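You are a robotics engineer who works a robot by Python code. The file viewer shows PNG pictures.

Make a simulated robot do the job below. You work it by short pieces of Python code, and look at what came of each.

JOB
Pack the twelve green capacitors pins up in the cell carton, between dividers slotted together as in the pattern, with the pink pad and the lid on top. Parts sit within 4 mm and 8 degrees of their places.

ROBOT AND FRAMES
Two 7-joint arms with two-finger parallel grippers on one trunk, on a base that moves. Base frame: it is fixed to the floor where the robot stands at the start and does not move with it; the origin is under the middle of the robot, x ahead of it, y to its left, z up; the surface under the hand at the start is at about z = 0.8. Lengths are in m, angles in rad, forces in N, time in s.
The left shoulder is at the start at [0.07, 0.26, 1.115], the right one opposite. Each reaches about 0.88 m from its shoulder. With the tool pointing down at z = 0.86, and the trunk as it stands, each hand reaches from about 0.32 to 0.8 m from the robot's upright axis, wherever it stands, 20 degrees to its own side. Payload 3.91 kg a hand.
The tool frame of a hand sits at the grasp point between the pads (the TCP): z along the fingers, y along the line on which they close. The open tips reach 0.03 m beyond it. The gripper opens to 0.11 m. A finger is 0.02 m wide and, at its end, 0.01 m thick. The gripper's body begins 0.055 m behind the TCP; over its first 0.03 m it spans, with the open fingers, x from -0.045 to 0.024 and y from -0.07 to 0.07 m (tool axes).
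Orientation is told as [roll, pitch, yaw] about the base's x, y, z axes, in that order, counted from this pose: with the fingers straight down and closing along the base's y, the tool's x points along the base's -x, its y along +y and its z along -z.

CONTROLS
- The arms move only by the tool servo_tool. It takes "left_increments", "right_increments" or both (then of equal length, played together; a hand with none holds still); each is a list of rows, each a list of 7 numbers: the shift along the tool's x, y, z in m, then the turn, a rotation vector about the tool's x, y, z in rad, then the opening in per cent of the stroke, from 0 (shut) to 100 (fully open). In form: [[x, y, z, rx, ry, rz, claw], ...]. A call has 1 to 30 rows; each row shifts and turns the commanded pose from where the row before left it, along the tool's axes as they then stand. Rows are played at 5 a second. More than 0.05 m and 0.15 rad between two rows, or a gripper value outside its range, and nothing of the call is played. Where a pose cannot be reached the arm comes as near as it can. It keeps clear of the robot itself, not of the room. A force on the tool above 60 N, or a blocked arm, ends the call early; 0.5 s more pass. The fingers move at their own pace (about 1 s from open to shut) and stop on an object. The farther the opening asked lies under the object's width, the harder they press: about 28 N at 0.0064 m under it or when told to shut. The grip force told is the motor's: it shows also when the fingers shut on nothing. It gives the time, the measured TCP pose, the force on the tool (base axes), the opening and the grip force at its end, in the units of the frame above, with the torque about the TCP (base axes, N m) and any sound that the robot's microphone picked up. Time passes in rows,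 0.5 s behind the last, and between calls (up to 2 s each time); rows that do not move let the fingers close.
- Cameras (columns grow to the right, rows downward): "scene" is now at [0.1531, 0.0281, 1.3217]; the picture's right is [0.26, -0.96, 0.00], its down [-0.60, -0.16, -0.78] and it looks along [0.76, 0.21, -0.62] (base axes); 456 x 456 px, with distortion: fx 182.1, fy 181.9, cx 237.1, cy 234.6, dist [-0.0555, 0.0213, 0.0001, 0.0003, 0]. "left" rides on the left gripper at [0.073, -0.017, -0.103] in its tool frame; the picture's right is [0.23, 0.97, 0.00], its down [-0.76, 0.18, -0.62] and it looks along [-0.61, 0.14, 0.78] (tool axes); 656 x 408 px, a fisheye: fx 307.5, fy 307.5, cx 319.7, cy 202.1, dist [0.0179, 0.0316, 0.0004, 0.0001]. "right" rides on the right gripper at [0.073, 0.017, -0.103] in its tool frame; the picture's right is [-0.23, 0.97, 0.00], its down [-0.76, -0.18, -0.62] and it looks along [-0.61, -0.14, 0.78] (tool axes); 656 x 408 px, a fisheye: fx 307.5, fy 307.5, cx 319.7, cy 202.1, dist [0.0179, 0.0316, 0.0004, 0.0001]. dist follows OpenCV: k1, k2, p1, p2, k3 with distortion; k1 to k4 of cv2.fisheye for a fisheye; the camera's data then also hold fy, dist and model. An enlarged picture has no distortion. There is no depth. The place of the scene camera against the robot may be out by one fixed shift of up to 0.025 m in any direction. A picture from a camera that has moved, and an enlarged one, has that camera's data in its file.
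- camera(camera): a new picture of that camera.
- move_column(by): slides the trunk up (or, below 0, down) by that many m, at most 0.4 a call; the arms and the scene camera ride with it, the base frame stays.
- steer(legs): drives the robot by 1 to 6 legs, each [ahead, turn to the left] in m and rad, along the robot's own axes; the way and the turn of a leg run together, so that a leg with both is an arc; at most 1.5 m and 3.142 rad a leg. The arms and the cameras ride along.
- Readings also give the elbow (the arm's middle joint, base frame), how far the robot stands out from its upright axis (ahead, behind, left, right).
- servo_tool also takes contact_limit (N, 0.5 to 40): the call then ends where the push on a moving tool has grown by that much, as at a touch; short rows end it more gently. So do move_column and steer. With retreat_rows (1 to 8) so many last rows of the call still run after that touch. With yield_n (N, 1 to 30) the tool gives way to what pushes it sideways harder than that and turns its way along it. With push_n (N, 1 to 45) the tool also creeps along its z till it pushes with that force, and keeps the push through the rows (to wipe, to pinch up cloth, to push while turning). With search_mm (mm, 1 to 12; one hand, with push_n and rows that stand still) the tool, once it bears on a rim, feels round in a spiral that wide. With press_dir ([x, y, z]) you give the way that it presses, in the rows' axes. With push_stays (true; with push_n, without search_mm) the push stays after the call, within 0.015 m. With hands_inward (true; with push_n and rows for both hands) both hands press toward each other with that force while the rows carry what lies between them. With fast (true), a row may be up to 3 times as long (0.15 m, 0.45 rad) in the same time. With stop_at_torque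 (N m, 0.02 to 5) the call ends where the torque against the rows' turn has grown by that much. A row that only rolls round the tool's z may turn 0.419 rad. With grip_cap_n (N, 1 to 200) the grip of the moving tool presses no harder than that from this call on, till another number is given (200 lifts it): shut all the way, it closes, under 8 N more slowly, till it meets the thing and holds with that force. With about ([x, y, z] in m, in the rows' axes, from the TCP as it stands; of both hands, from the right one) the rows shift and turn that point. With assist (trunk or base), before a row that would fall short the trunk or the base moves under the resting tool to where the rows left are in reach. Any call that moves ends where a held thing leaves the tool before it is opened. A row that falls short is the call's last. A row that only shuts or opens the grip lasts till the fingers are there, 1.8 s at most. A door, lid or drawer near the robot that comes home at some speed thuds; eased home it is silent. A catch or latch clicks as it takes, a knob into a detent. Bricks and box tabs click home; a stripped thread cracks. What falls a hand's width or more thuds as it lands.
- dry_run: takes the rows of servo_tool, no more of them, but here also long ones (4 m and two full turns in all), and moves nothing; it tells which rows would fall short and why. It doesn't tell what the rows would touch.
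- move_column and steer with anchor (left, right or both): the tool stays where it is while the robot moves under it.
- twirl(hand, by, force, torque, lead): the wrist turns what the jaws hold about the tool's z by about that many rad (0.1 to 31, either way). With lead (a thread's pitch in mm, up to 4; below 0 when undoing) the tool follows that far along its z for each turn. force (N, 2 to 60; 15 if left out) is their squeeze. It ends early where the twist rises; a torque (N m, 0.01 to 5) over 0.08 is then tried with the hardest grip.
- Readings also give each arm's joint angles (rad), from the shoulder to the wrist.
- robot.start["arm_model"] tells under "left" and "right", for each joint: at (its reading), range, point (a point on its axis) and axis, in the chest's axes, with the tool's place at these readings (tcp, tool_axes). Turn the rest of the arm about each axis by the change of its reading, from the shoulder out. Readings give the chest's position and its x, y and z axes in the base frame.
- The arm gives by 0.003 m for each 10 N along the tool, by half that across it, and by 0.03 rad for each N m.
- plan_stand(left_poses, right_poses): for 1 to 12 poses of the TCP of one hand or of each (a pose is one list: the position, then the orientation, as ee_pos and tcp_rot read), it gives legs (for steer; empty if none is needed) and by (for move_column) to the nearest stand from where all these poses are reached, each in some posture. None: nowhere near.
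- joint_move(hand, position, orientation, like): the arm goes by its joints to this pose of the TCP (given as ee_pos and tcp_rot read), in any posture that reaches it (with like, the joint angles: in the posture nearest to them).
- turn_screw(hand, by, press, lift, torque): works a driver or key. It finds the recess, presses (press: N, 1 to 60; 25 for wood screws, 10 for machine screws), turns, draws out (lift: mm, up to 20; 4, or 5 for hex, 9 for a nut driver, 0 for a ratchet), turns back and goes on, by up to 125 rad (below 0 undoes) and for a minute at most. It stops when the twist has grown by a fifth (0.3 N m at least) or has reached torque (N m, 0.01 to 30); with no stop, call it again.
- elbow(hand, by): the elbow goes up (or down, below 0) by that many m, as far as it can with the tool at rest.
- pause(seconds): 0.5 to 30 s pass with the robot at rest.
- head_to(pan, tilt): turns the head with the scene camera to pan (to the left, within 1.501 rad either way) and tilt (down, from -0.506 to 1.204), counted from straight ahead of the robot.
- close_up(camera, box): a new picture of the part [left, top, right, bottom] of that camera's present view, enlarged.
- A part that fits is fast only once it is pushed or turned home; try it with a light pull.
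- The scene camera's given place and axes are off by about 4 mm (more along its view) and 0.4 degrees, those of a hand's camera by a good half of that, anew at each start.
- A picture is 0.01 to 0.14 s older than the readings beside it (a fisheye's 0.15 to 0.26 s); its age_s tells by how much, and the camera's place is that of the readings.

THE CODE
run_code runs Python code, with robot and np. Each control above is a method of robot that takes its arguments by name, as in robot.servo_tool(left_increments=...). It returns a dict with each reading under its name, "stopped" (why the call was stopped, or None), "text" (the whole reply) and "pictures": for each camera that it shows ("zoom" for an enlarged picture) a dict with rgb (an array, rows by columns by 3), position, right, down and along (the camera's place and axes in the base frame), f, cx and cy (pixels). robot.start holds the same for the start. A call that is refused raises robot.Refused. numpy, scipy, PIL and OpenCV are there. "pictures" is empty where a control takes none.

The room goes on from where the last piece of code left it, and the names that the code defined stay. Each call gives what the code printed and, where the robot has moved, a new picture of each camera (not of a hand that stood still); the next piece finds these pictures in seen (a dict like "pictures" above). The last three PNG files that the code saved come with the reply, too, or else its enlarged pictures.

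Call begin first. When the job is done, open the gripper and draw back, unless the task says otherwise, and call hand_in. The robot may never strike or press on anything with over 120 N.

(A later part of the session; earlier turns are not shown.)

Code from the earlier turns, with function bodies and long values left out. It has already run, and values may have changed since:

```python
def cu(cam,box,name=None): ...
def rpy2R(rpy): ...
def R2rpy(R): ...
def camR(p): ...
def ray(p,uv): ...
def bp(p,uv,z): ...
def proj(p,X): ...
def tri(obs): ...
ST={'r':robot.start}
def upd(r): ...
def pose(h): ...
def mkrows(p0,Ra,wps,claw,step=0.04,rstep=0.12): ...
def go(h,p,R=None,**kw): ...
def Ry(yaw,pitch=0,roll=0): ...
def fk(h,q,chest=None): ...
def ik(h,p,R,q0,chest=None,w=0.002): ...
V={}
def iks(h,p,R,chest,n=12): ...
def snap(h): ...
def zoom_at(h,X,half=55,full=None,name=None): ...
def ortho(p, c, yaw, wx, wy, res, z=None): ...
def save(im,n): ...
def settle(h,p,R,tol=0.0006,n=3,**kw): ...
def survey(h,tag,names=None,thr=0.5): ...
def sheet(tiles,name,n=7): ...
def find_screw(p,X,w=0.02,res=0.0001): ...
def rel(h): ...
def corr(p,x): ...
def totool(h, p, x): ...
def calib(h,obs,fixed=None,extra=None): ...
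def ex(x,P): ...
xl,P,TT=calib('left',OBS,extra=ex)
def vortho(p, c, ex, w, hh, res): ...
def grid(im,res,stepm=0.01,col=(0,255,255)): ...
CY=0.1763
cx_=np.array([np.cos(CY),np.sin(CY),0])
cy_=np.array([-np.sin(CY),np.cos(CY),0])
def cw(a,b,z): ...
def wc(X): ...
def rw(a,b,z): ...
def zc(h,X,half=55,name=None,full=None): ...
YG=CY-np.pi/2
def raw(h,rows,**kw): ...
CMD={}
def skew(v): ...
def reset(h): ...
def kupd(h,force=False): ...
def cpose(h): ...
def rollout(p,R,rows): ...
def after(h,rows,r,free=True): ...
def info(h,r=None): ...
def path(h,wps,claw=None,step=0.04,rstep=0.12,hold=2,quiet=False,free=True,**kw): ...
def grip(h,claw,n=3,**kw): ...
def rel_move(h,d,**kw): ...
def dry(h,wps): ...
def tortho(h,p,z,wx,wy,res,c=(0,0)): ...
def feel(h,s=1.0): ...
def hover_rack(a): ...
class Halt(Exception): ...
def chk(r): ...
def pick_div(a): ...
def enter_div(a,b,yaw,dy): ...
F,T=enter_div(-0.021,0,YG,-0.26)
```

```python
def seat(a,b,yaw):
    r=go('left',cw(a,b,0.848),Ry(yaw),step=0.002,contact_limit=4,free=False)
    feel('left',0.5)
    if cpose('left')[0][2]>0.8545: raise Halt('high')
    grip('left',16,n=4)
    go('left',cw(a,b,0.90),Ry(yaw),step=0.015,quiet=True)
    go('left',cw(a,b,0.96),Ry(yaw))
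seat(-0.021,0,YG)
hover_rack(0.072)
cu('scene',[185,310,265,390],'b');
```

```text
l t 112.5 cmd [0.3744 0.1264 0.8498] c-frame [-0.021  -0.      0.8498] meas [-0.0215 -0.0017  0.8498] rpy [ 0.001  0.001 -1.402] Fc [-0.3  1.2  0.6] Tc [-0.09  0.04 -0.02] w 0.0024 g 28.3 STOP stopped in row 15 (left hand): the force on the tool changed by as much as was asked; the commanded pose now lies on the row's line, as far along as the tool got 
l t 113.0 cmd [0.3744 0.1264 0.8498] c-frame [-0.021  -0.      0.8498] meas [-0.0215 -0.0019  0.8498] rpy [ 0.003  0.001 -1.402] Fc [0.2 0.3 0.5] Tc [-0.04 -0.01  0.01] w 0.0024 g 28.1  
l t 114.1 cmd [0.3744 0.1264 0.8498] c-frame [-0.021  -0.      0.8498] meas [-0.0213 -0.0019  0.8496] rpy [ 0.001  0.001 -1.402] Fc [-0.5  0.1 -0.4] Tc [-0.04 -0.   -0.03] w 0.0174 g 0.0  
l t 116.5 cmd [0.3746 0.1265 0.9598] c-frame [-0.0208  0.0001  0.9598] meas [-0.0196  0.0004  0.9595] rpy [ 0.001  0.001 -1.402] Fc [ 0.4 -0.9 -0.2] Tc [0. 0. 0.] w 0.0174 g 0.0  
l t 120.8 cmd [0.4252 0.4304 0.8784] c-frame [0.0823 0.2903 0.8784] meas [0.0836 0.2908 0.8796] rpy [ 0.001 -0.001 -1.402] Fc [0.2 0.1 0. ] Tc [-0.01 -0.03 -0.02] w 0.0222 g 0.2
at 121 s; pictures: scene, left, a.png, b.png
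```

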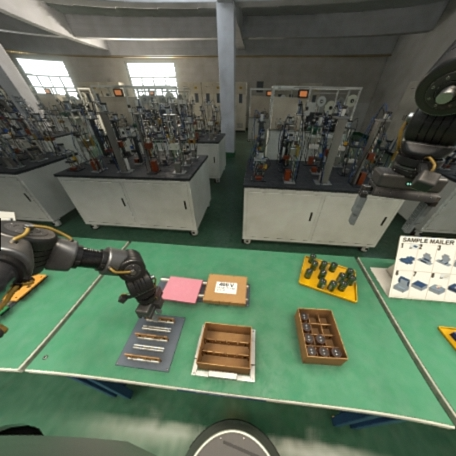

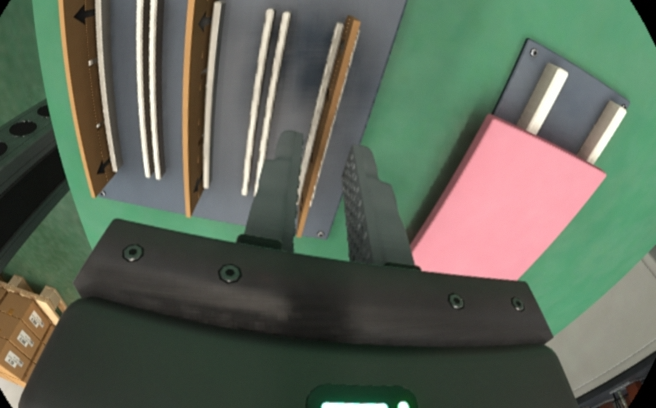

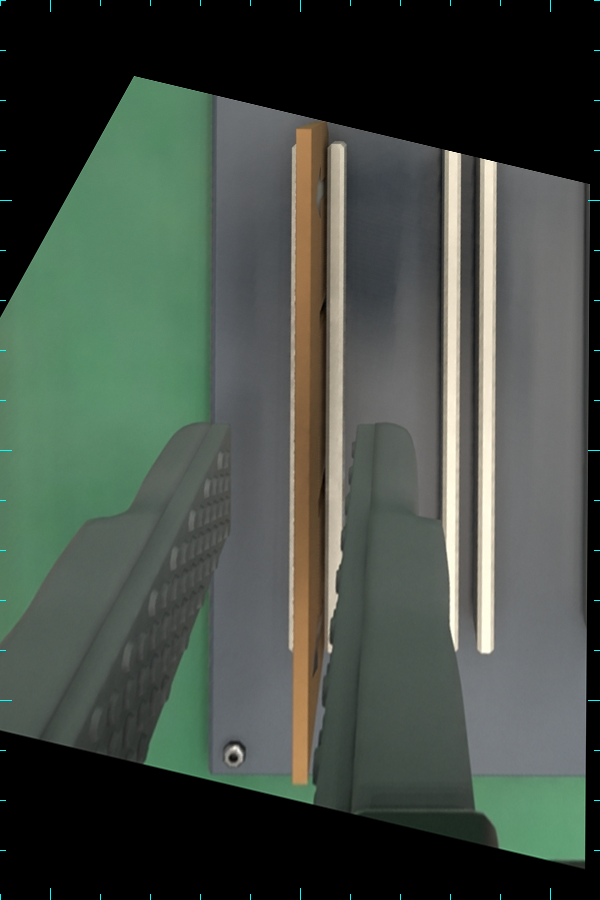

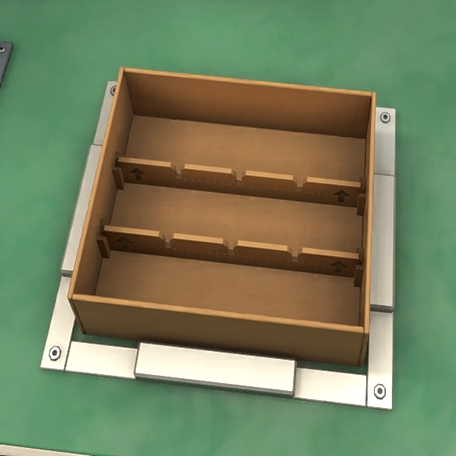

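```python
YS=CY-np.pi
pick_div(0.072)
F,T=enter_div(0,-0.042,YS,0.30)
cu('scene',[185,310,265,390],'b');cu('left',[200,0,460,240],'a');
```

```text
l t 122.6 cmd [0.4249 0.4302 0.853 ] c-frame [0.082  0.2902 0.853 ] meas [0.0831 0.2902 0.8529] rpy [ 0.001  0.001 -1.402] Fc [ 0.7 -0.3  0.6] Tc [ 0.01 -0.    0.  ] w 0.0222 g 0.1  
l t 124.1 cmd [0.4249 0.4302 0.853 ] c-frame [0.082  0.2902 0.853 ] meas [0.0833 0.2903 0.8528] rpy [ 0.001  0.001 -1.402] Fc [-0.  -0.2  0.2] Tc [-0.03 -0.01 -0.01] w 0.0017 g 27.8  
l t 125.9 cmd [0.425  0.4301 0.8781] c-frame [0.082  0.2901 0.8781] meas [0.082  0.2893 0.8786] rpy [ 0.001  0.001 -1.402] Fc [ 0.3  0.4 -0.1] Tc [ 0.01 -0.01 -0.02] w 0.0017 g 27.8  
l t 127.4 cmd [0.4251 0.4302 0.9582] c-frame [0.0821 0.2902 0.9582] meas [0.0827 0.2909 0.9588] rpy [ 0.001  0.001 -1.402] Fc [-0.3  0.6  0.2] Tc [ 0.02  0.02 -0.01] w 0.0021 g 27.5  
l t 131.9 cmd [0.4023 0.0889 0.9261] c-frame [-0.0001 -0.0418  0.9261] meas [-0.0006 -0.0411  0.9264] rpy [-0.003  0.002 -2.668] Fc [0.1 0.1 0.5] Tc [ 0.02  0.01 -0.01] w 0.0021 g 27.4  
l t 133.8 cmd [0.4025 0.0884 0.9023] c-frame [-0.     -0.0423  0.9023] meas [-0.0001 -0.0437  0.9037] rpy [-0.001  0.002 -2.668] Fc [-0.4  0.3 -0.4] Tc [-0.01 -0.01 -0.01] w 0.0021 g 27.8  
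l t 136.6 cmd [0.4025 0.0888 0.902 ] c-frame [ 0.    -0.042  0.902] meas [ 0.0001 -0.0419  0.9014] rpy [-0.004 -0.001 -2.965] Fc [ 0.1 -0.1 -0.3] Tc [-0.03 -0.   -0.01] w 0.0021 g 27.9  
l t 137.6 cmd [0.4025 0.0888 0.902 ] c-frame [ 0.    -0.042  0.902] meas [ 0.     -0.0421  0.9015] rpy [-0.004 -0.001 -2.965] Fc [ 0.2 -1.8  0.3] Tc [-0.   -0.01 -0.04] w 0.0021 g 27.5
at 138 s; pictures: scene, left, b.png, a.png
```

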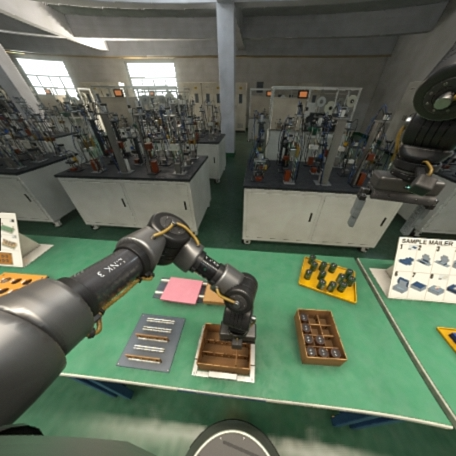

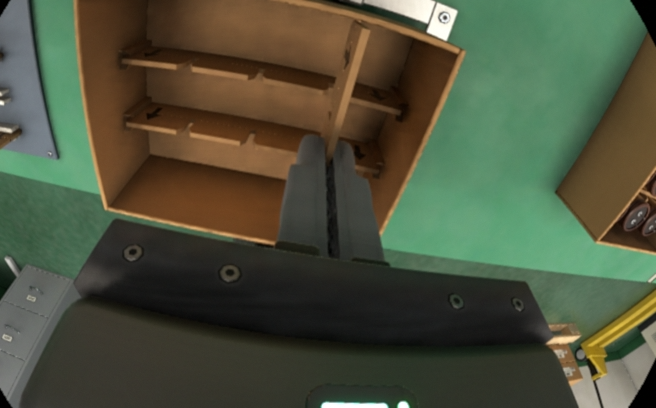

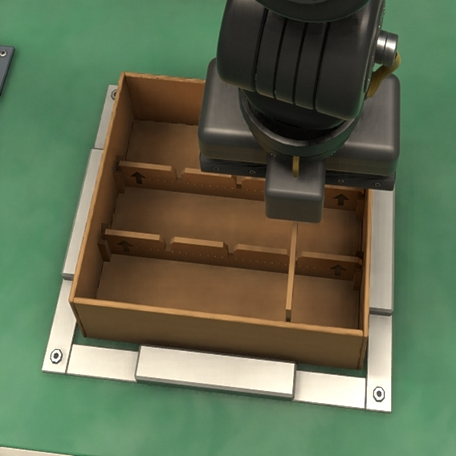

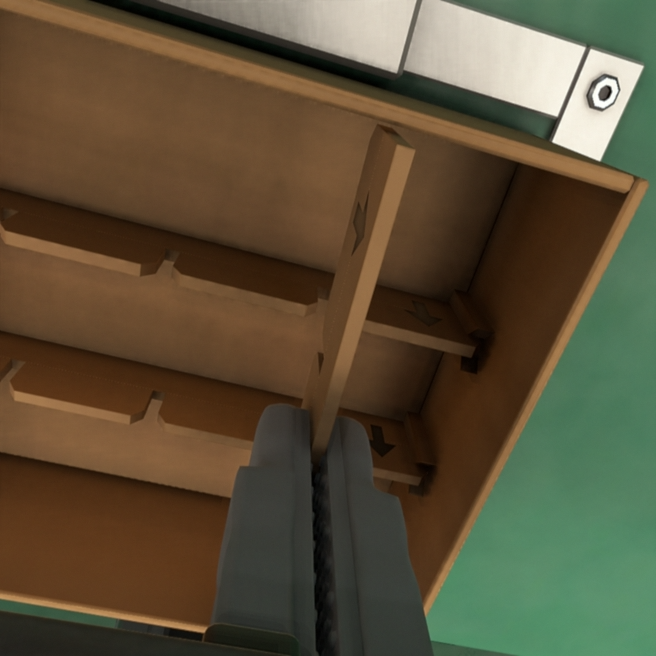

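```python
chk(go('left',cw(0,-0.042,0.875),Ry(YS),step=0.003,contact_limit=4,free=False));F,T=feel('left')
chk(go('left',cw(0,-0.042,0.860),Ry(YS),step=0.003,contact_limit=4,free=False));F,T=feel('left')
cu('scene',[185,310,265,390],'b');cu('left',[200,0,460,240],'a');
```

```text
l t 140.2 cmd [0.4025 0.0888 0.875 ] c-frame [ 0.    -0.042  0.875] meas [ 0.0001 -0.0431  0.8755] rpy [-0.004 -0.001 -2.963] Fc [-0.6  0.1 -1.1] Tc [-0.01 -0.04 -0.01] w 0.0021 g 27.8  
l t 141.2 cmd [0.4025 0.0888 0.875 ] c-frame [ 0.    -0.042  0.875] meas [ 0.0001 -0.0432  0.8756] rpy [-0.005 -0.001 -2.965] Fc [-0.5  1.   0.5] Tc [-0.   -0.02 -0.01] w 0.0021 g 27.8  
l t 142.8 cmd [0.4025 0.0888 0.86  ] c-frame [-0.    -0.042  0.86 ] meas [ 0.0003 -0.0424  0.8604] rpy [-0.004 -0.001 -2.965] Fc [-0.1 -0.6  0.6] Tc [ 0.02 -0.01  0.  ] w 0.0021 g 28.1  
l t 143.8 cmd [0.4025 0.0888 0.86  ] c-frame [-0.    -0.042  0.86 ] meas [ 0.0005 -0.0422  0.8605] rpy [-0.004 -0.001 -2.965] Fc [ 0.9 -0.5 -0.6] Tc [0.   0.01 0.02] w 0.0021 g 28.4
at 144 s; pictures: scene, left, b.png, a.png
```

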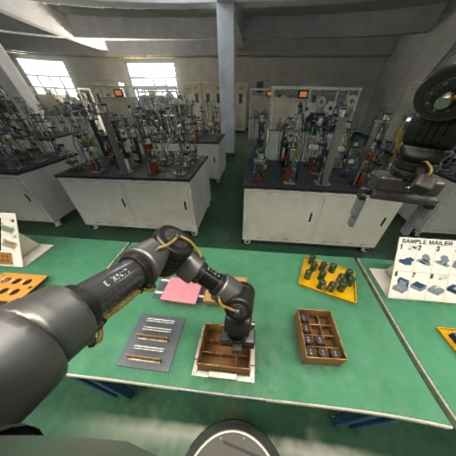

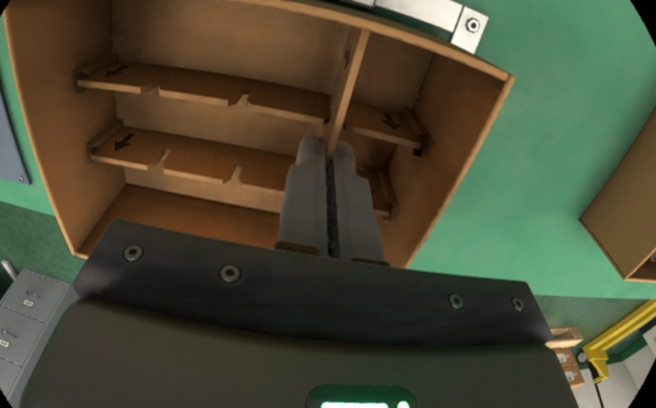

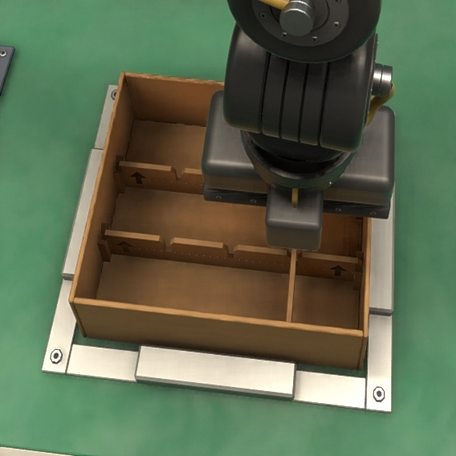

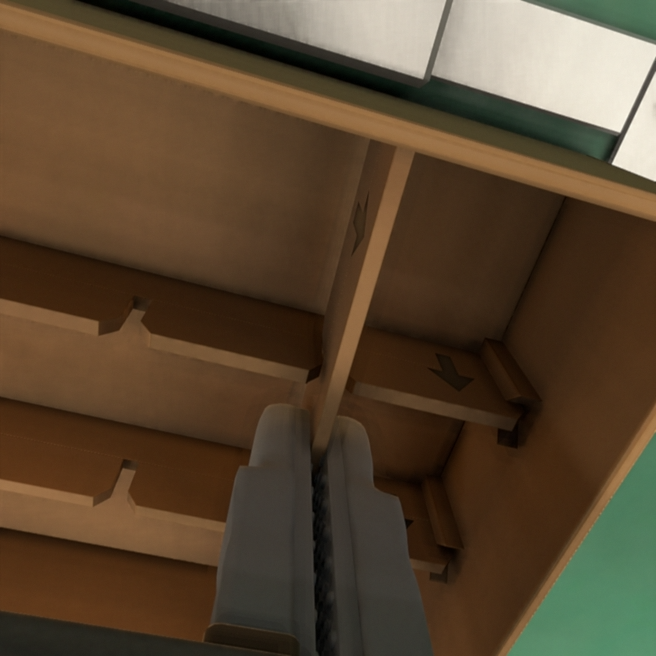

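```python
seat(0,-0.042,YS)
hover_rack(0.0)
cu('scene',[185,310,265,390],'b');
```

```text
l t 145.9 cmd [0.4025 0.0888 0.8514] c-frame [-0.     -0.042   0.8514] meas [-0.0007 -0.0432  0.8514] rpy [-0.005 -0.001 -2.965] Fc [-0.7  0.2  0.1] Tc [-0.02 -0.03  0.04] w 0.0021 g 27.7 STOP stopped in row 8 (left hand): the force on the tool changed by as much as was asked; the commanded pose now lies on the row's line, as far along as the tool got 
l t 146.4 cmd [0.4025 0.0888 0.8514] c-frame [-0.     -0.042   0.8514] meas [-0.0007 -0.0432  0.8514] rpy [-0.004 -0.001 -2.965] Fc [-0.  -0.1  0.1] Tc [ 0.02 -0.02  0.03] w 0.0021 g 28.0  
l t 147.5 cmd [0.4025 0.0888 0.8514] c-frame [-0.     -0.042   0.8514] meas [-0.0006 -0.0434  0.8513] rpy [-0.005 -0.001 -2.965] Fc [ 0.1 -0.2 -0.9] Tc [-0.02  0.   -0.03] w 0.0178 g 0.0  
l t 150.1 cmd [0.4025 0.0885 0.9598] c-frame [-0.     -0.0422  0.9598] meas [-0.0002 -0.0433  0.9596] rpy [-0.004 -0.001 -2.965] Fc [-0.3 -0.   0.1] Tc [-0.01  0.    0.01] w 0.0178 g 0.0  
l t 155.8 cmd [0.3533 0.4175 0.8781] c-frame [0.0093 0.2903 0.8781] meas [0.0078 0.2904 0.8782] rpy [ 0.005 -0.002 -1.394] Fc [ 0.2  0.3 -0.2] Tc [0.07 0.01 0.03] w 0.022 g 0.1
at 156 s; pictures: scene, left, a.png, b.png
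```

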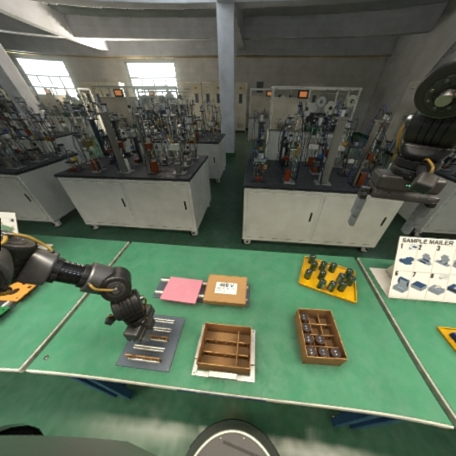

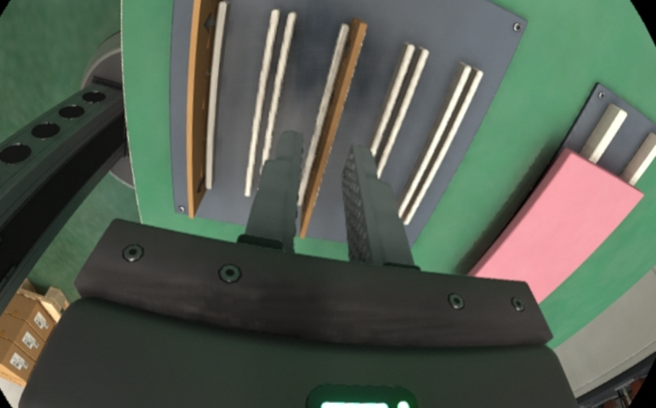

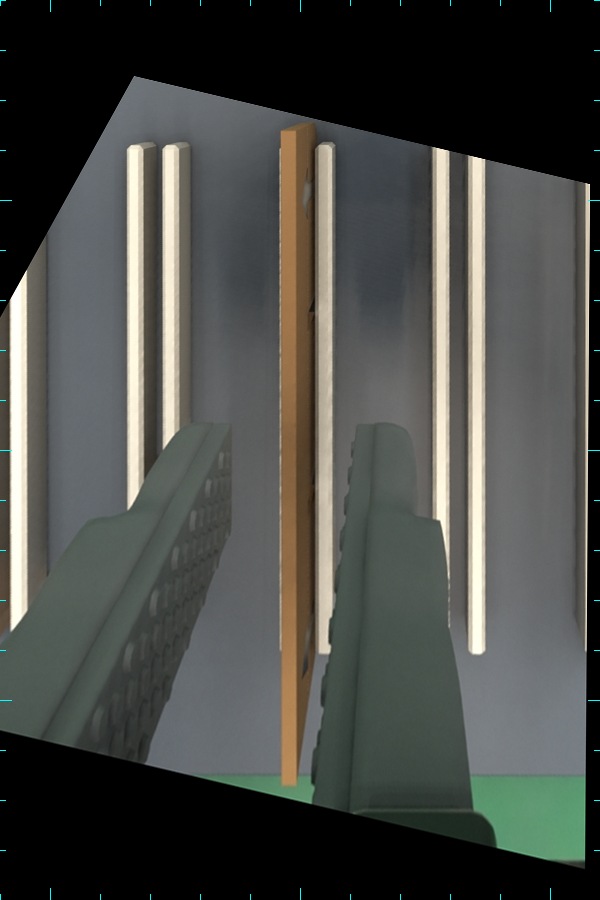

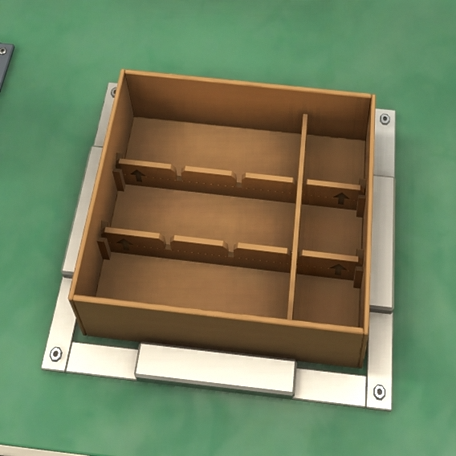

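```python
CMD['left']['p']-=0.0013*cx_
def do_short(a,b):
    pick_div(a)
    F,T=enter_div(0,b,YS,0.30)
    if abs(F[0])>3: raise Halt('side force')
    chk(go('left',cw(0,b,0.875),Ry(YS),step=0.003,contact_limit=4,free=False));F,T=feel('left',0.5)
    chk(go('left',cw(0,b,0.860),Ry(YS),step=0.003,contact_limit=4,free=False));F,T=feel('left',0.5)
    seat(0,b,YS)
do_short(0.0,0.0)
hover_rack(-0.072)
cu('scene',[185,310,265,390],'b');
```

```text
l t 157.4 cmd [0.354  0.4176 0.8531] c-frame [0.0099 0.2903 0.8531] meas [0.0106 0.2904 0.8535] rpy [ 0.004 -0.002 -1.394] Fc [-0.5 -0.4  0.2] Tc [0.   0.01 0.  ] w 0.022 g 0.1  
l t 158.9 cmd [0.354  0.4176 0.8531] c-frame [0.0099 0.2903 0.8531] meas [0.0107 0.2906 0.8533] rpy [ 0.004 -0.002 -1.394] Fc [ 0.2  0.3 -0.6] Tc [ 0.01 -0.01  0.  ] w 0.0023 g 28.3  
l t 160.7 cmd [0.3539 0.4177 0.8781] c-frame [0.0099 0.2904 0.8781] meas [0.0098 0.2907 0.8779] rpy [ 0.005 -0.002 -1.394] Fc [-0.2  0.2 -1. ] Tc [-0.   -0.01  0.  ] w 0.0023 g 28.2  
l t 162.2 cmd [0.3542 0.4176 0.9581] c-frame [0.0102 0.2902 0.9581] meas [0.0114 0.2895 0.9584] rpy [ 0.004 -0.002 -1.394] Fc [ 0.8 -0.   0.7] Tc [-0.   -0.01 -0.02] w 0.0023 g 28.0  
l t 166.8 cmd [0.3954 0.1298 0.9259] c-frame [ 0.0002 -0.0003  0.9259] meas [ 0.001  -0.0016  0.9254] rpy [-0.001  0.003 -2.664] Fc [ 1.   0.3 -0.5] Tc [-0.03  0.02  0.  ] w 0.0023 g 28.0  
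l t 168.6 cmd [0.3954 0.1303 0.9022] c-frame [0.0003 0.0001 0.9022] meas [0.0017 0.0006 0.9028] rpy [-0.001  0.001 -2.664] Fc [ 0.8 -1.2 -0.7] Tc [0.01 0.04 0.05] w 0.0023 g 27.8  
l t 171.4 cmd [0.3951 0.1301 0.902 ] c-frame [-0.     0.     0.902] meas [0.0002 0.0003 0.9016] rpy [-0.003 -0.003 -2.961] Fc [ 0.6  0.7 -1.4] Tc [0.   0.   0.01] w 0.0023 g 28.3  
l t 172.4 cmd [0.3951 0.1301 0.902 ] c-frame [-0.     0.     0.902] meas [0.0002 0.0004 0.9015] rpy [-0.003 -0.003 -2.961] Fc [-0.   1.4  0.2] Tc [ 0.01 -0.04  0.01] w 0.0023 g 28.1  
l t 174.8 cmd [0.3951 0.1301 0.875 ] c-frame [-0.     0.     0.875] meas [-0.0005  0.0019  0.8757] rpy [-0.003 -0.003 -2.961] Fc [-0.4 -0.  -0.2] Tc [0.02 0.01 0.02] w 0.0023 g 28.2  
l t 175.3 cmd [0.3951 0.1301 0.875 ] c-frame [-0.     0.     0.875] meas [-0.0006  0.0018  0.8758] rpy [-0.003 -0.003 -2.961] Fc [ 0.2  0.6 -0.1] Tc [-0.01  0.02  0.  ] w 0.0023 g 27.9  
l t 176.9 cmd [0.3951 0.1301 0.86  ] c-frame [-0.    0.    0.86] meas [-0.0015  0.0002  0.8597] rpy [-0.003 -0.003 -2.961] Fc [-1.1 -0.2  0.7] Tc [ 0.01 -0.02 -0.01] w 0.0023 g 27.6  
l t 177.4 cmd [0.3951 0.1301 0.86  ] c-frame [-0.    0.    0.86] meas [-0.0015  0.0003  0.8598] rpy [-0.003 -0.003 -2.961] Fc [-0.5 -0.6  0.1] Tc [-0.01  0.01 -0.01] w 0.0023 g 28.2  
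l t 179.2 cmd [0.3951 0.1301 0.8506] c-frame [-0.      0.      0.8506] meas [0.0001 0.0004 0.8506] rpy [-0.003 -0.004 -2.961] Fc [-0.5  0.5  0.9] Tc [ 0.02  0.04 -0.02] w 0.0023 g 28.1 STOP stopped in row 7 (left hand): the force on the tool changed by as much as was asked; the commanded pose now lies on the row's line, as far along as the tool got 
l t 179.8 cmd [0.3951 0.1301 0.8506] c-frame [-0.      0.      0.8506] meas [0.0002 0.0005 0.8506] rpy [-0.003 -0.004 -2.961] Fc [-0.1 -0.1  0.2] Tc [0.01 0.09 0.01] w 0.0023 g 28.0  
l t 180.9 cmd [0.3951 0.1301 0.8506] c-frame [-0.      0.      0.8506] meas [0.0004 0.0004 0.8504] rpy [-0.003 -0.004 -2.961] Fc [0.4 0.4 0.1] Tc [ 0.04 -0.01  0.01] w 0.0172 g 0.0  
l t 183.3 cmd [0.395  0.13   0.9598] c-frame [-0.0001 -0.0001  0.9598] meas [-0.0005 -0.0004  0.9594] rpy [-0.003 -0.004 -2.961] Fc [-0.3  0.1 -0.1] Tc [-0.02  0.01 -0.02] w 0.0172 g 0.0  
l t 188.5 cmd [0.2828 0.4051 0.8781] c-frame [-0.0623  0.2905  0.8781] meas [-0.0626  0.2912  0.8782] rpy [-0.003  0.003 -1.392] Fc [ 0.1 -0.1 -0.6] Tc [ 0.01 -0.01  0.  ] w 0.022 g 0.2
at 189 s; pictures: scene, left, a.png, b.png
```

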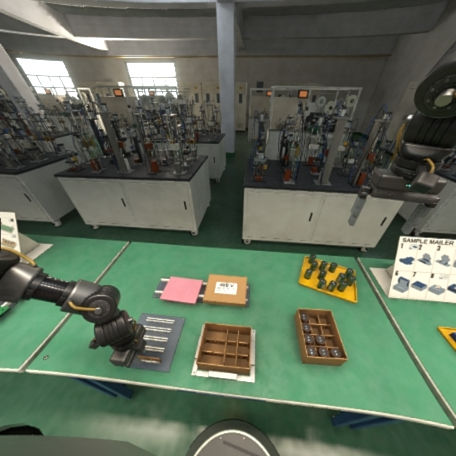

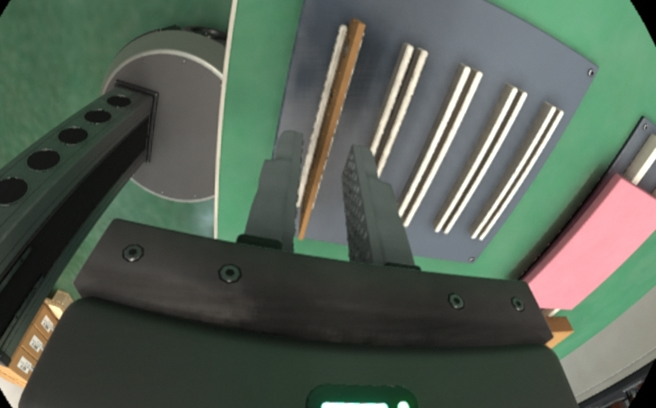

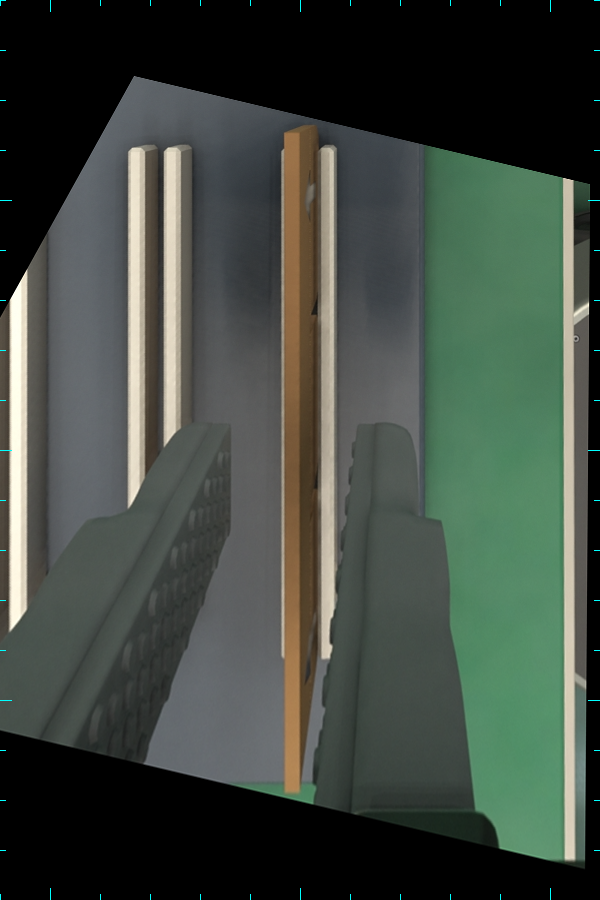

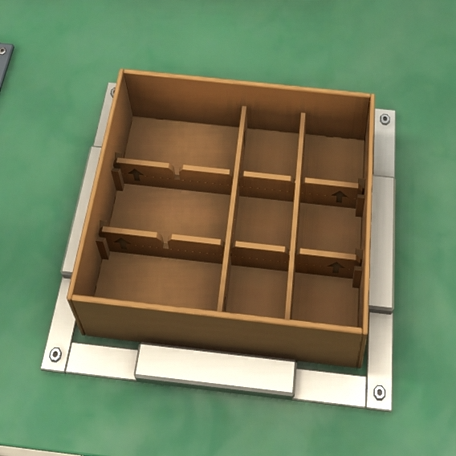

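```python
CMD['left']['p']+=-0.0011*cx_+0.0006*cy_
do_short(-0.072,0.042)
go('left',cw(0.03,0.0,0.99),Ry(YS),claw=100)
V['grid']=corr(cu('left',[170,0,460,240],'a'),xl)
cu('scene',[185,310,265,390],'b');
save(grid(ortho(V['grid'],cw(0,0,0.839),CY,0.15,0.2,0.00025)[0],0.00025),'c')
```

```text
l t 190.4 cmd [0.283  0.4048 0.8528] c-frame [-0.0621  0.2901  0.8528] meas [-0.0617  0.2895  0.8521] rpy [-0.001  0.003 -1.392] Fc [-0.5 -0.4  0.6] Tc [0.01 0.02 0.  ] w 0.022 g 0.1  
l t 192.0 cmd [0.283  0.4048 0.8528] c-frame [-0.0621  0.2901  0.8528] meas [-0.0615  0.2897  0.852 ] rpy [-0.001  0.003 -1.392] Fc [-0.7  1.1  0.7] Tc [-0.02 -0.02  0.02] w 0.0018 g 28.3  
l t 193.8 cmd [0.2834 0.4048 0.8777] c-frame [-0.0618  0.2901  0.8777] meas [-0.0601  0.2898  0.8773] rpy [-0.001  0.003 -1.392] Fc [-0.6  0.2 -0.1] Tc [-0.01  0.    0.02] w 0.0018 g 28.1  
l t 195.3 cmd [0.2834 0.4046 0.9579] c-frame [-0.0618  0.2898  0.9579] meas [-0.0618  0.2887  0.9587] rpy [-0.003  0.003 -1.392] Fc [ 0.2 -0.1  0.3] Tc [ 0.02 -0.    0.01] w 0.0018 g 28.1  
l t 200.0 cmd [0.3875 0.1712 0.926 ] c-frame [-0.0003  0.0418  0.926 ] meas [-0.0015  0.0408  0.9261] rpy [ 0.001  0.002 -2.662] Fc [ 0.6 -0.4  0.7] Tc [-0.02 -0.02  0.03] w 0.0018 g 28.1  
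l t 202.0 cmd [0.3879 0.1717 0.9021] c-frame [0.0002 0.0422 0.9021] meas [0.0012 0.0432 0.9023] rpy [ 0.001  0.002 -2.662] Fc [ 0.4  0.  -1.2] Tc [0.01 0.01 0.02] w 0.0018 g 28.0  
l t 204.8 cmd [0.3877 0.1714 0.902 ] c-frame [-0.     0.042  0.902] meas [0.0007 0.0412 0.9027] rpy [-0.001  0.    -2.964] Fc [ 0.  -0.5 -0.8] Tc [-0.01  0.01 -0.02] w 0.0018 g 27.5  
l t 205.8 cmd [0.3877 0.1714 0.902 ] c-frame [-0.     0.042  0.902] meas [0.0007 0.0412 0.9027] rpy [-0.001  0.    -2.964] Fc [ 0.4 -0.1  0.1] Tc [-0.01 -0.01 -0.01] w 0.0018 g 28.2  
l t 208.4 cmd [0.3877 0.1714 0.875 ] c-frame [-0.     0.042  0.875] meas [0.0013 0.0427 0.8753] rpy [-0.001  0.    -2.964] Fc [0.2 0.3 0.3] Tc [-0.    0.03  0.01] w 0.0018 g 27.9  
l t 208.9 cmd [0.3877 0.1714 0.875 ] c-frame [-0.     0.042  0.875] meas [0.0013 0.0427 0.8754] rpy [-0.001  0.    -2.964] Fc [ 0.3 -1.   0.1] Tc [-0.   -0.02  0.  ] w 0.0018 g 28.4  
l t 210.5 cmd [0.3877 0.1714 0.86  ] c-frame [0.    0.042 0.86 ] meas [-0.0011  0.0429  0.8594] rpy [-0.001  0.    -2.964] Fc [-0.2 -1.   0.7] Tc [ 0.03 -0.01  0.01] w 0.0018 g 28.4  
l t 211.0 cmd [0.3877 0.1714 0.86  ] c-frame [0.    0.042 0.86 ] meas [-0.001   0.0428  0.8595] rpy [-0.001  0.    -2.964] Fc [ 0.4 -0.3 -0.7] Tc [ 0.02 -0.01 -0.04] w 0.0018 g 28.7  
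l t 213.0 cmd [0.3877 0.1714 0.8514] c-frame [0.     0.042  0.8514] meas [0.0004 0.0421 0.8514] rpy [-0.001  0.002 -2.964] Fc [-0.1 -0.5  0.7] Tc [ 0.03 -0.05 -0.01] w 0.0018 g 28.5 STOP stopped in row 7 (left hand): the force on the tool changed by as much as was asked; the commanded pose now lies on the row's line, as far along as the tool got 
l t 213.5 cmd [0.3877 0.1714 0.8514] c-frame [0.     0.042  0.8514] meas [0.0005 0.0422 0.8514] rpy [-0.001  0.002 -2.964] Fc [-0.4  0.3  1.6] Tc [ 0.04 -0.09  0.01] w 0.0018 g 27.6  
l t 214.9 cmd [0.3877 0.1714 0.8514] c-frame [0.     0.042  0.8514] meas [0.0007 0.042  0.8512] rpy [-0.001  0.002 -2.964] Fc [ 0.6  1.1 -0.3] Tc [ 0.05 -0.01  0.  ] w 0.0178 g 0.0  
l t 217.3 cmd [0.3879 0.1715 0.96  ] c-frame [0.0002 0.042  0.96  ] meas [0.0009 0.0419 0.96  ] rpy [ 0.     0.001 -2.964] Fc [-0.2  0.2 -0.4] Tc [-0.04 -0.04 -0.01] w 0.0178 g 0.1  
l t 218.3 cmd [0.4247 0.1355 0.9906] c-frame [0.03   0.0001 0.9906] meas [0.0298 0.0003 0.992 ] rpy [ 0.    -0.002 -2.96 ] Fc [-0.9  0.5  0.1] Tc [-0.04 -0.    0.01] w 0.1098 g 0.1
at 218 s; pictures: scene, left, a.png, b.png, c.png
```

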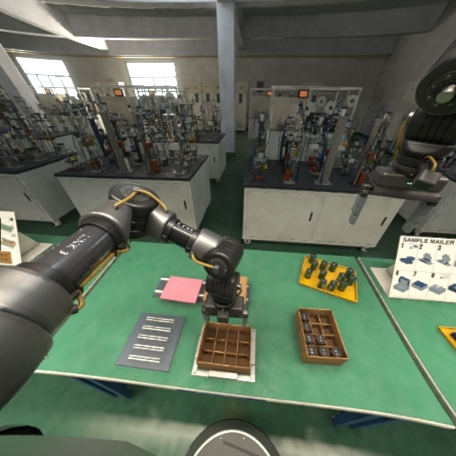

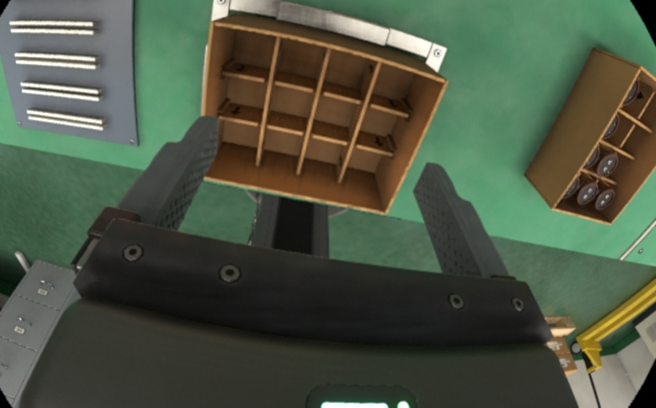

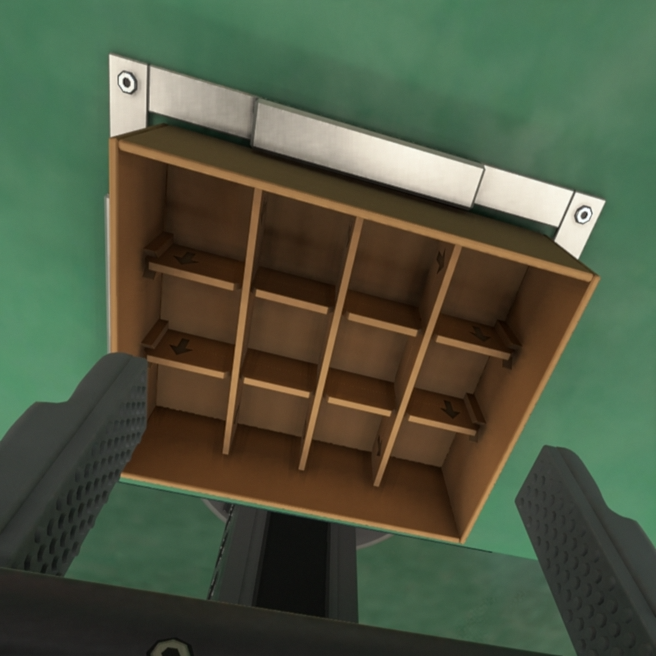

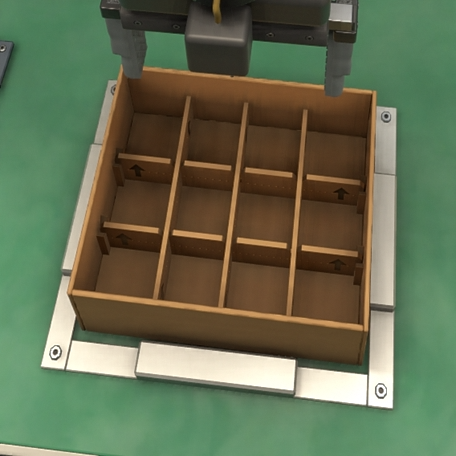

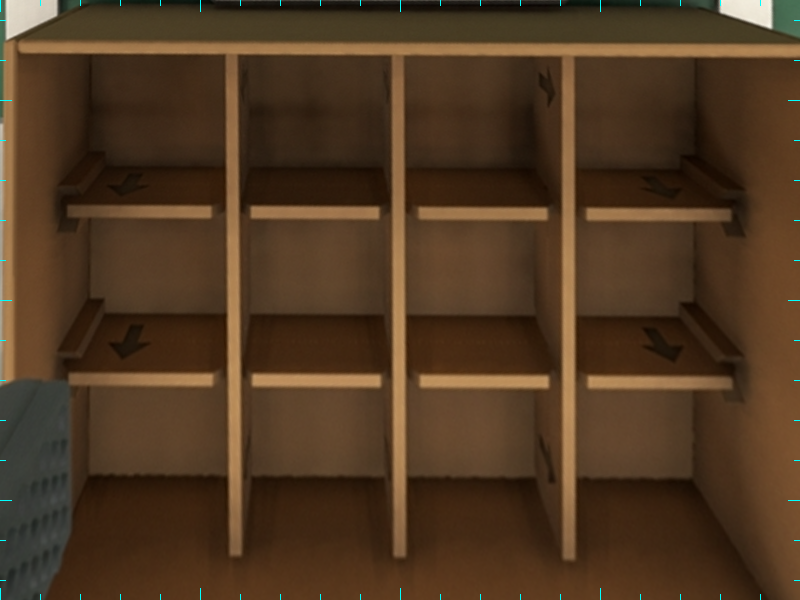

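```python
go('left',cw(0.12,0.15,1.05),Ry(YG-0.6))
go('left',cw(0.21,0.33,1.0),Ry(YG))
V['pad1']=corr(cu('left',[190,0,450,240],'a'),xl)
go('left',cw(0.21,0.12,1.0),Ry(YG))
V['lid1']=corr(cu('left',[190,0,450,240],'b'),xl)
print(ST['r']['left_joint angles'])
```

```text
l t 220.8 cmd [0.4869 0.2989 1.0499] c-frame [0.1199 0.1501 1.0499] meas [0.1197 0.15   1.05  ] rpy [-0.003 -0.004 -1.991] Fc [ 0.5 -0.1  0.2] Tc [-0.04 -0.    0.02] w 0.1098 g 0.0  
l t 222.8 cmd [0.5438 0.4916 1.    ] c-frame [0.2098 0.3298 1.    ] meas [0.2087 0.3295 1.0001] rpy [ 0.    -0.001 -1.4  ] Fc [-0.6 -0.2 -1.1] Tc [0.01 0.02 0.01] w 0.1098 g 0.0  
l t 224.8 cmd [0.5812 0.2852 0.9999] c-frame [0.2104 0.1201 0.9999] meas [0.2114 0.1202 0.9998] rpy [ 0.    -0.001 -1.4  ] Fc [-0.2  0.   0.3] Tc [-0.02 -0.02 -0.02] w 0.1098 g 0.1  
[1.508, 0.52, -1.911, 1.349, -1.196, 0.026, 1.014]
at 225 s; pictures: scene, left, a.png, b.png
```

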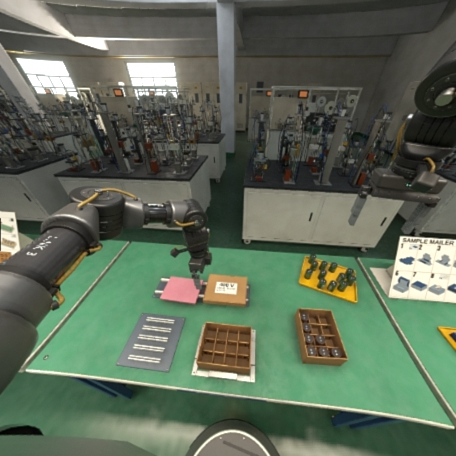

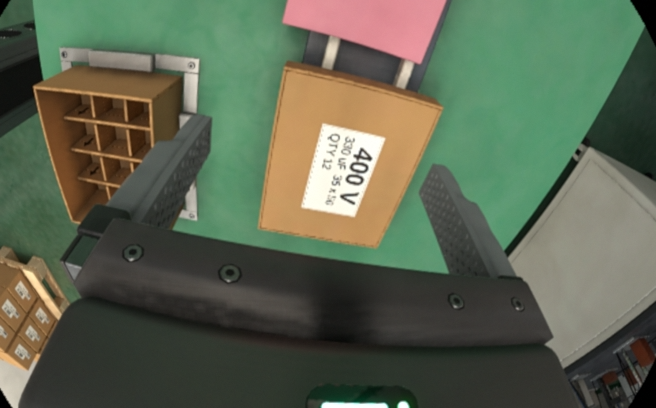

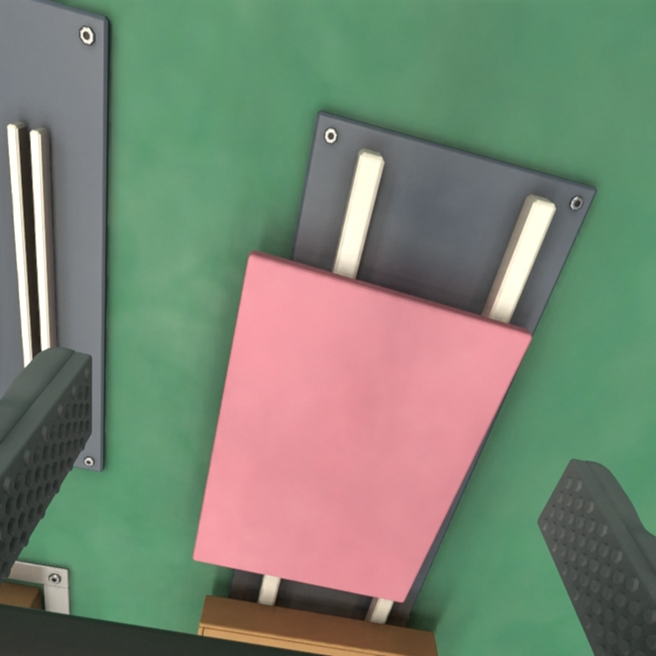

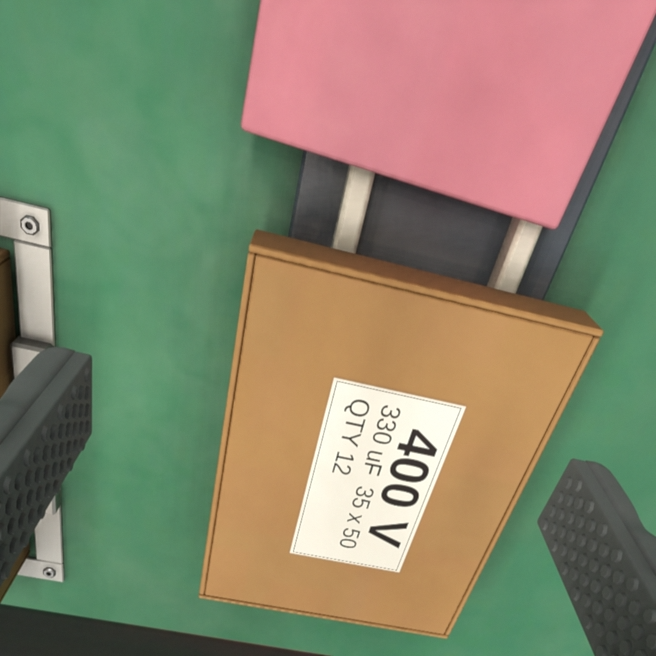

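```python
go('left',cw(0.06,0.24,1.0),Ry(-0.55))
V['pad2']=corr(cu('left',[200,20,470,260],'a'),xl)
go('left',cw(0.10,0.07,1.02),Ry(-0.5))
V['lid2']=corr(cu('left',[200,20,470,260],'b'),xl)
print(ST['r']['left_joint angles'])
cu('scene',[148,250,258,330],'c');
```

```text
l t 227.0 cmd [0.4121 0.3765 0.9997] c-frame [0.0599 0.2396 0.9997] meas [0.0598 0.2388 0.9991] rpy [ 0.001  0.    -0.549] Fc [0.1 0.2 0.7] Tc [0.02 0.03 0.02] w 0.1098 g 0.1  
l t 228.7 cmd [0.4807 0.2167 1.0199] c-frame [0.0995 0.0702 1.0199] meas [0.0986 0.0707 1.0198] rpy [ 0.003  0.    -0.504] Fc [-0.4 -0.   0.7] Tc [0.03 0.   0.  ] w 0.1098 g 0.1  
[1.527, 0.527, -1.888, 1.852, -1.258, -0.131, 2.379]
at 229 s; pictures: scene, left, a.png, b.png, c.png
```

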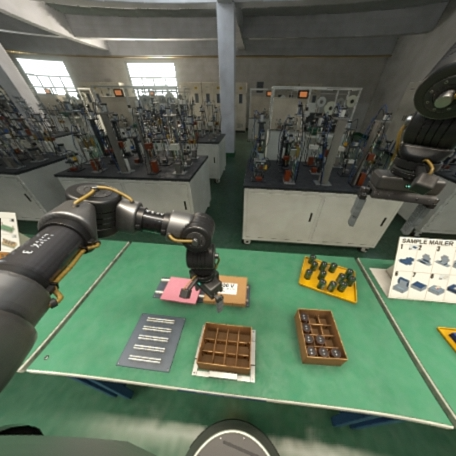

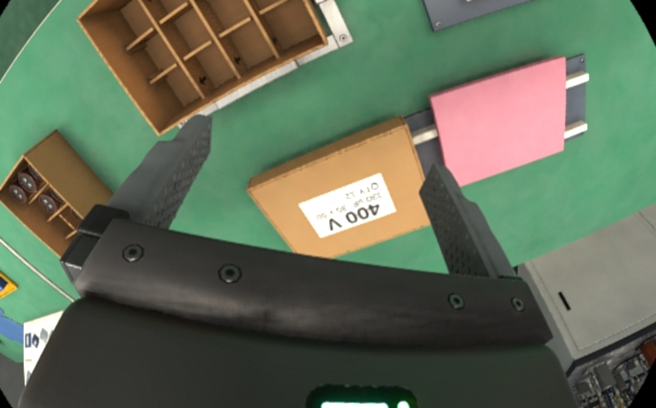

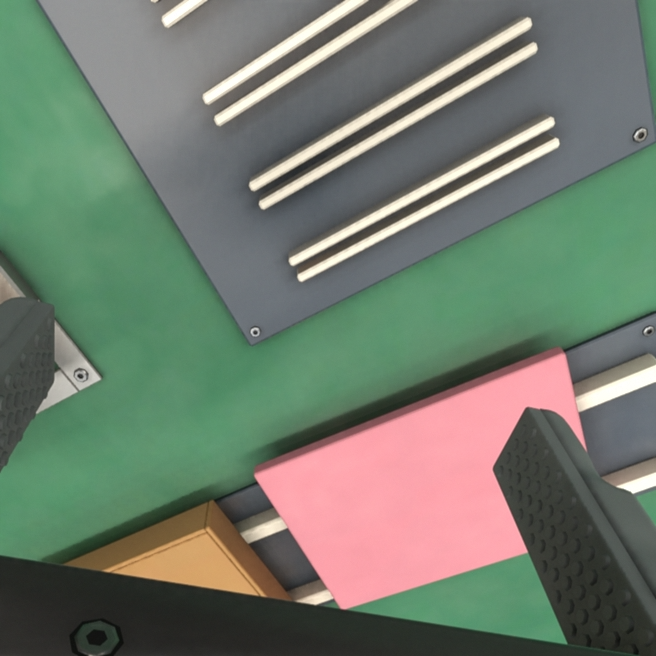

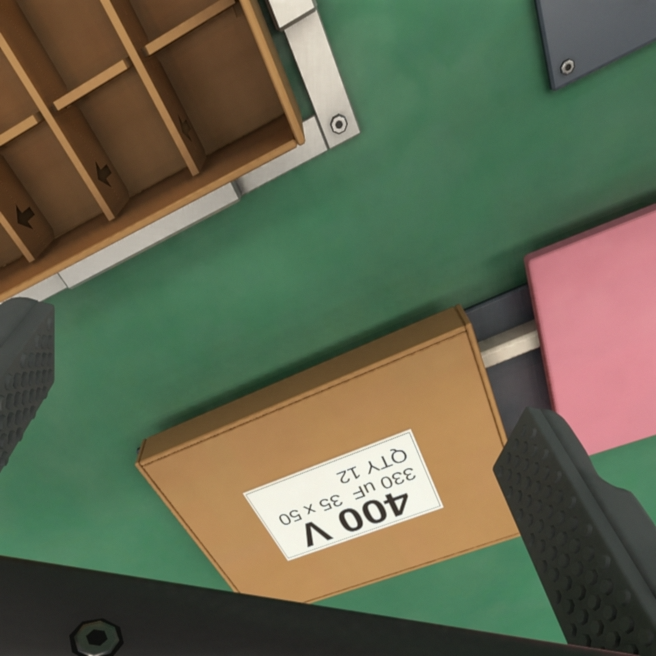

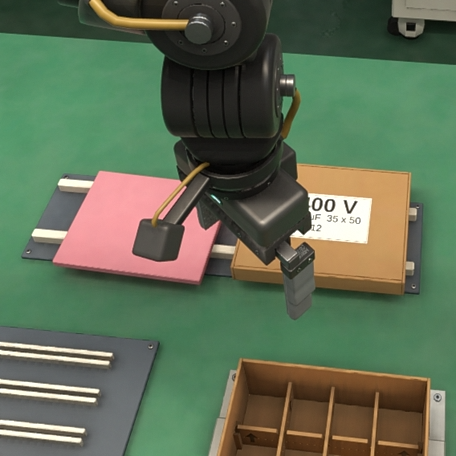

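```python
def T2(n,obs):
    X,e=tri(obs);print(n,wc(X),[x.tolist() for x in e]);return X
p1,p2,l1,l2=V['pad1'],V['pad2'],V['lid1'],V['lid2']
T2('pad NL',[(p1,(248,256)),(p2,(566,351))]);T2('pad NR',[(p1,(193,559)),(p2,(255,475)),(l1,(242,128)),(l2,(526,261))]);T2('pad FR',[(p1,(405,603)),(p2,(342,609)),(l1,(559,228))])
print('pad FL',wc(bp(p1,(532,337),0.83)))
T2('lid NL',[(l1,(249,248)),(l2,(471,322)),(p1,(199,624))]);T2('lid NR',[(l1,(199,598)),(l2,(136,465))]);T2('lid NL bottom',[(l1,(255,230)),(l2,(464,305))])
T2('label',[(l1,(334,378)),(l2,(411,429))]);T2('label',[(l1,(290,552)),(l2,(244,493))])
print('lid',wc(bp(l1,[(249,248),(603,333),(448,637),(199,598)],0.843)))
T2('rail',[(p1,(358,154)),(l2,(588,76))]) if 0 else None
go('left',[0.42,0.45,1.12],Ry(-1.0))
r=upd(robot.head_to(pan=0.1,tilt=1.2))
```

```text
pad NL [0.1754 0.3278 0.8266] [[-0.5, -1.1], [-0.6, 0.8]]
pad NR [0.1679 0.1606 0.8267] [[-3.0, -0.1], [0.5, -2.2], [2.1, 0.1], [-0.3, 4.3]]
pad FR [0.2952 0.1548 0.826 ] [[-2.2, -1.0], [1.3, 0.1], [1.5, 3.0]]
pad FL [0.3006 0.3234 0.83  ]
lid NL [0.1772 0.1268 0.843 ] [[2.1, -4.5], [-2.6, 4.3], [-3.0, -0.7]]
lid NR [ 0.1769 -0.0597  0.8448] [[-0.3, -1.1], [-0.4, 1.1]]
lid NL bottom [0.1763 0.1285 0.8243] [[-1.2, -3.5], [-1.7, 2.3]]
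label [0.2194 0.0836 0.8456] [[-0.6, -2.1], [-0.8, 1.5]]
label [ 0.2197 -0.0153  0.8453] [[-0.3, -1.1], [-0.4, 1.0]]
lid [[ 0.1767  0.1251  0.843 ]
 [ 0.3231  0.1257  0.843 ]
 [ 0.3233 -0.0606  0.843 ]
 [ 0.1771 -0.0623  0.843 ]]
l t 231.0 cmd [0.4202 0.4494 1.1201] c-frame [0.0807 0.3099 1.1201] meas [0.0808 0.3089 1.1201] rpy [ 0.001  0.005 -1.002] Fc [0.2 0.5 0.3] Tc [-0.04 -0.   -0.01] w 0.1098 g 0.2
at 232 s; pictures: scene, left
```

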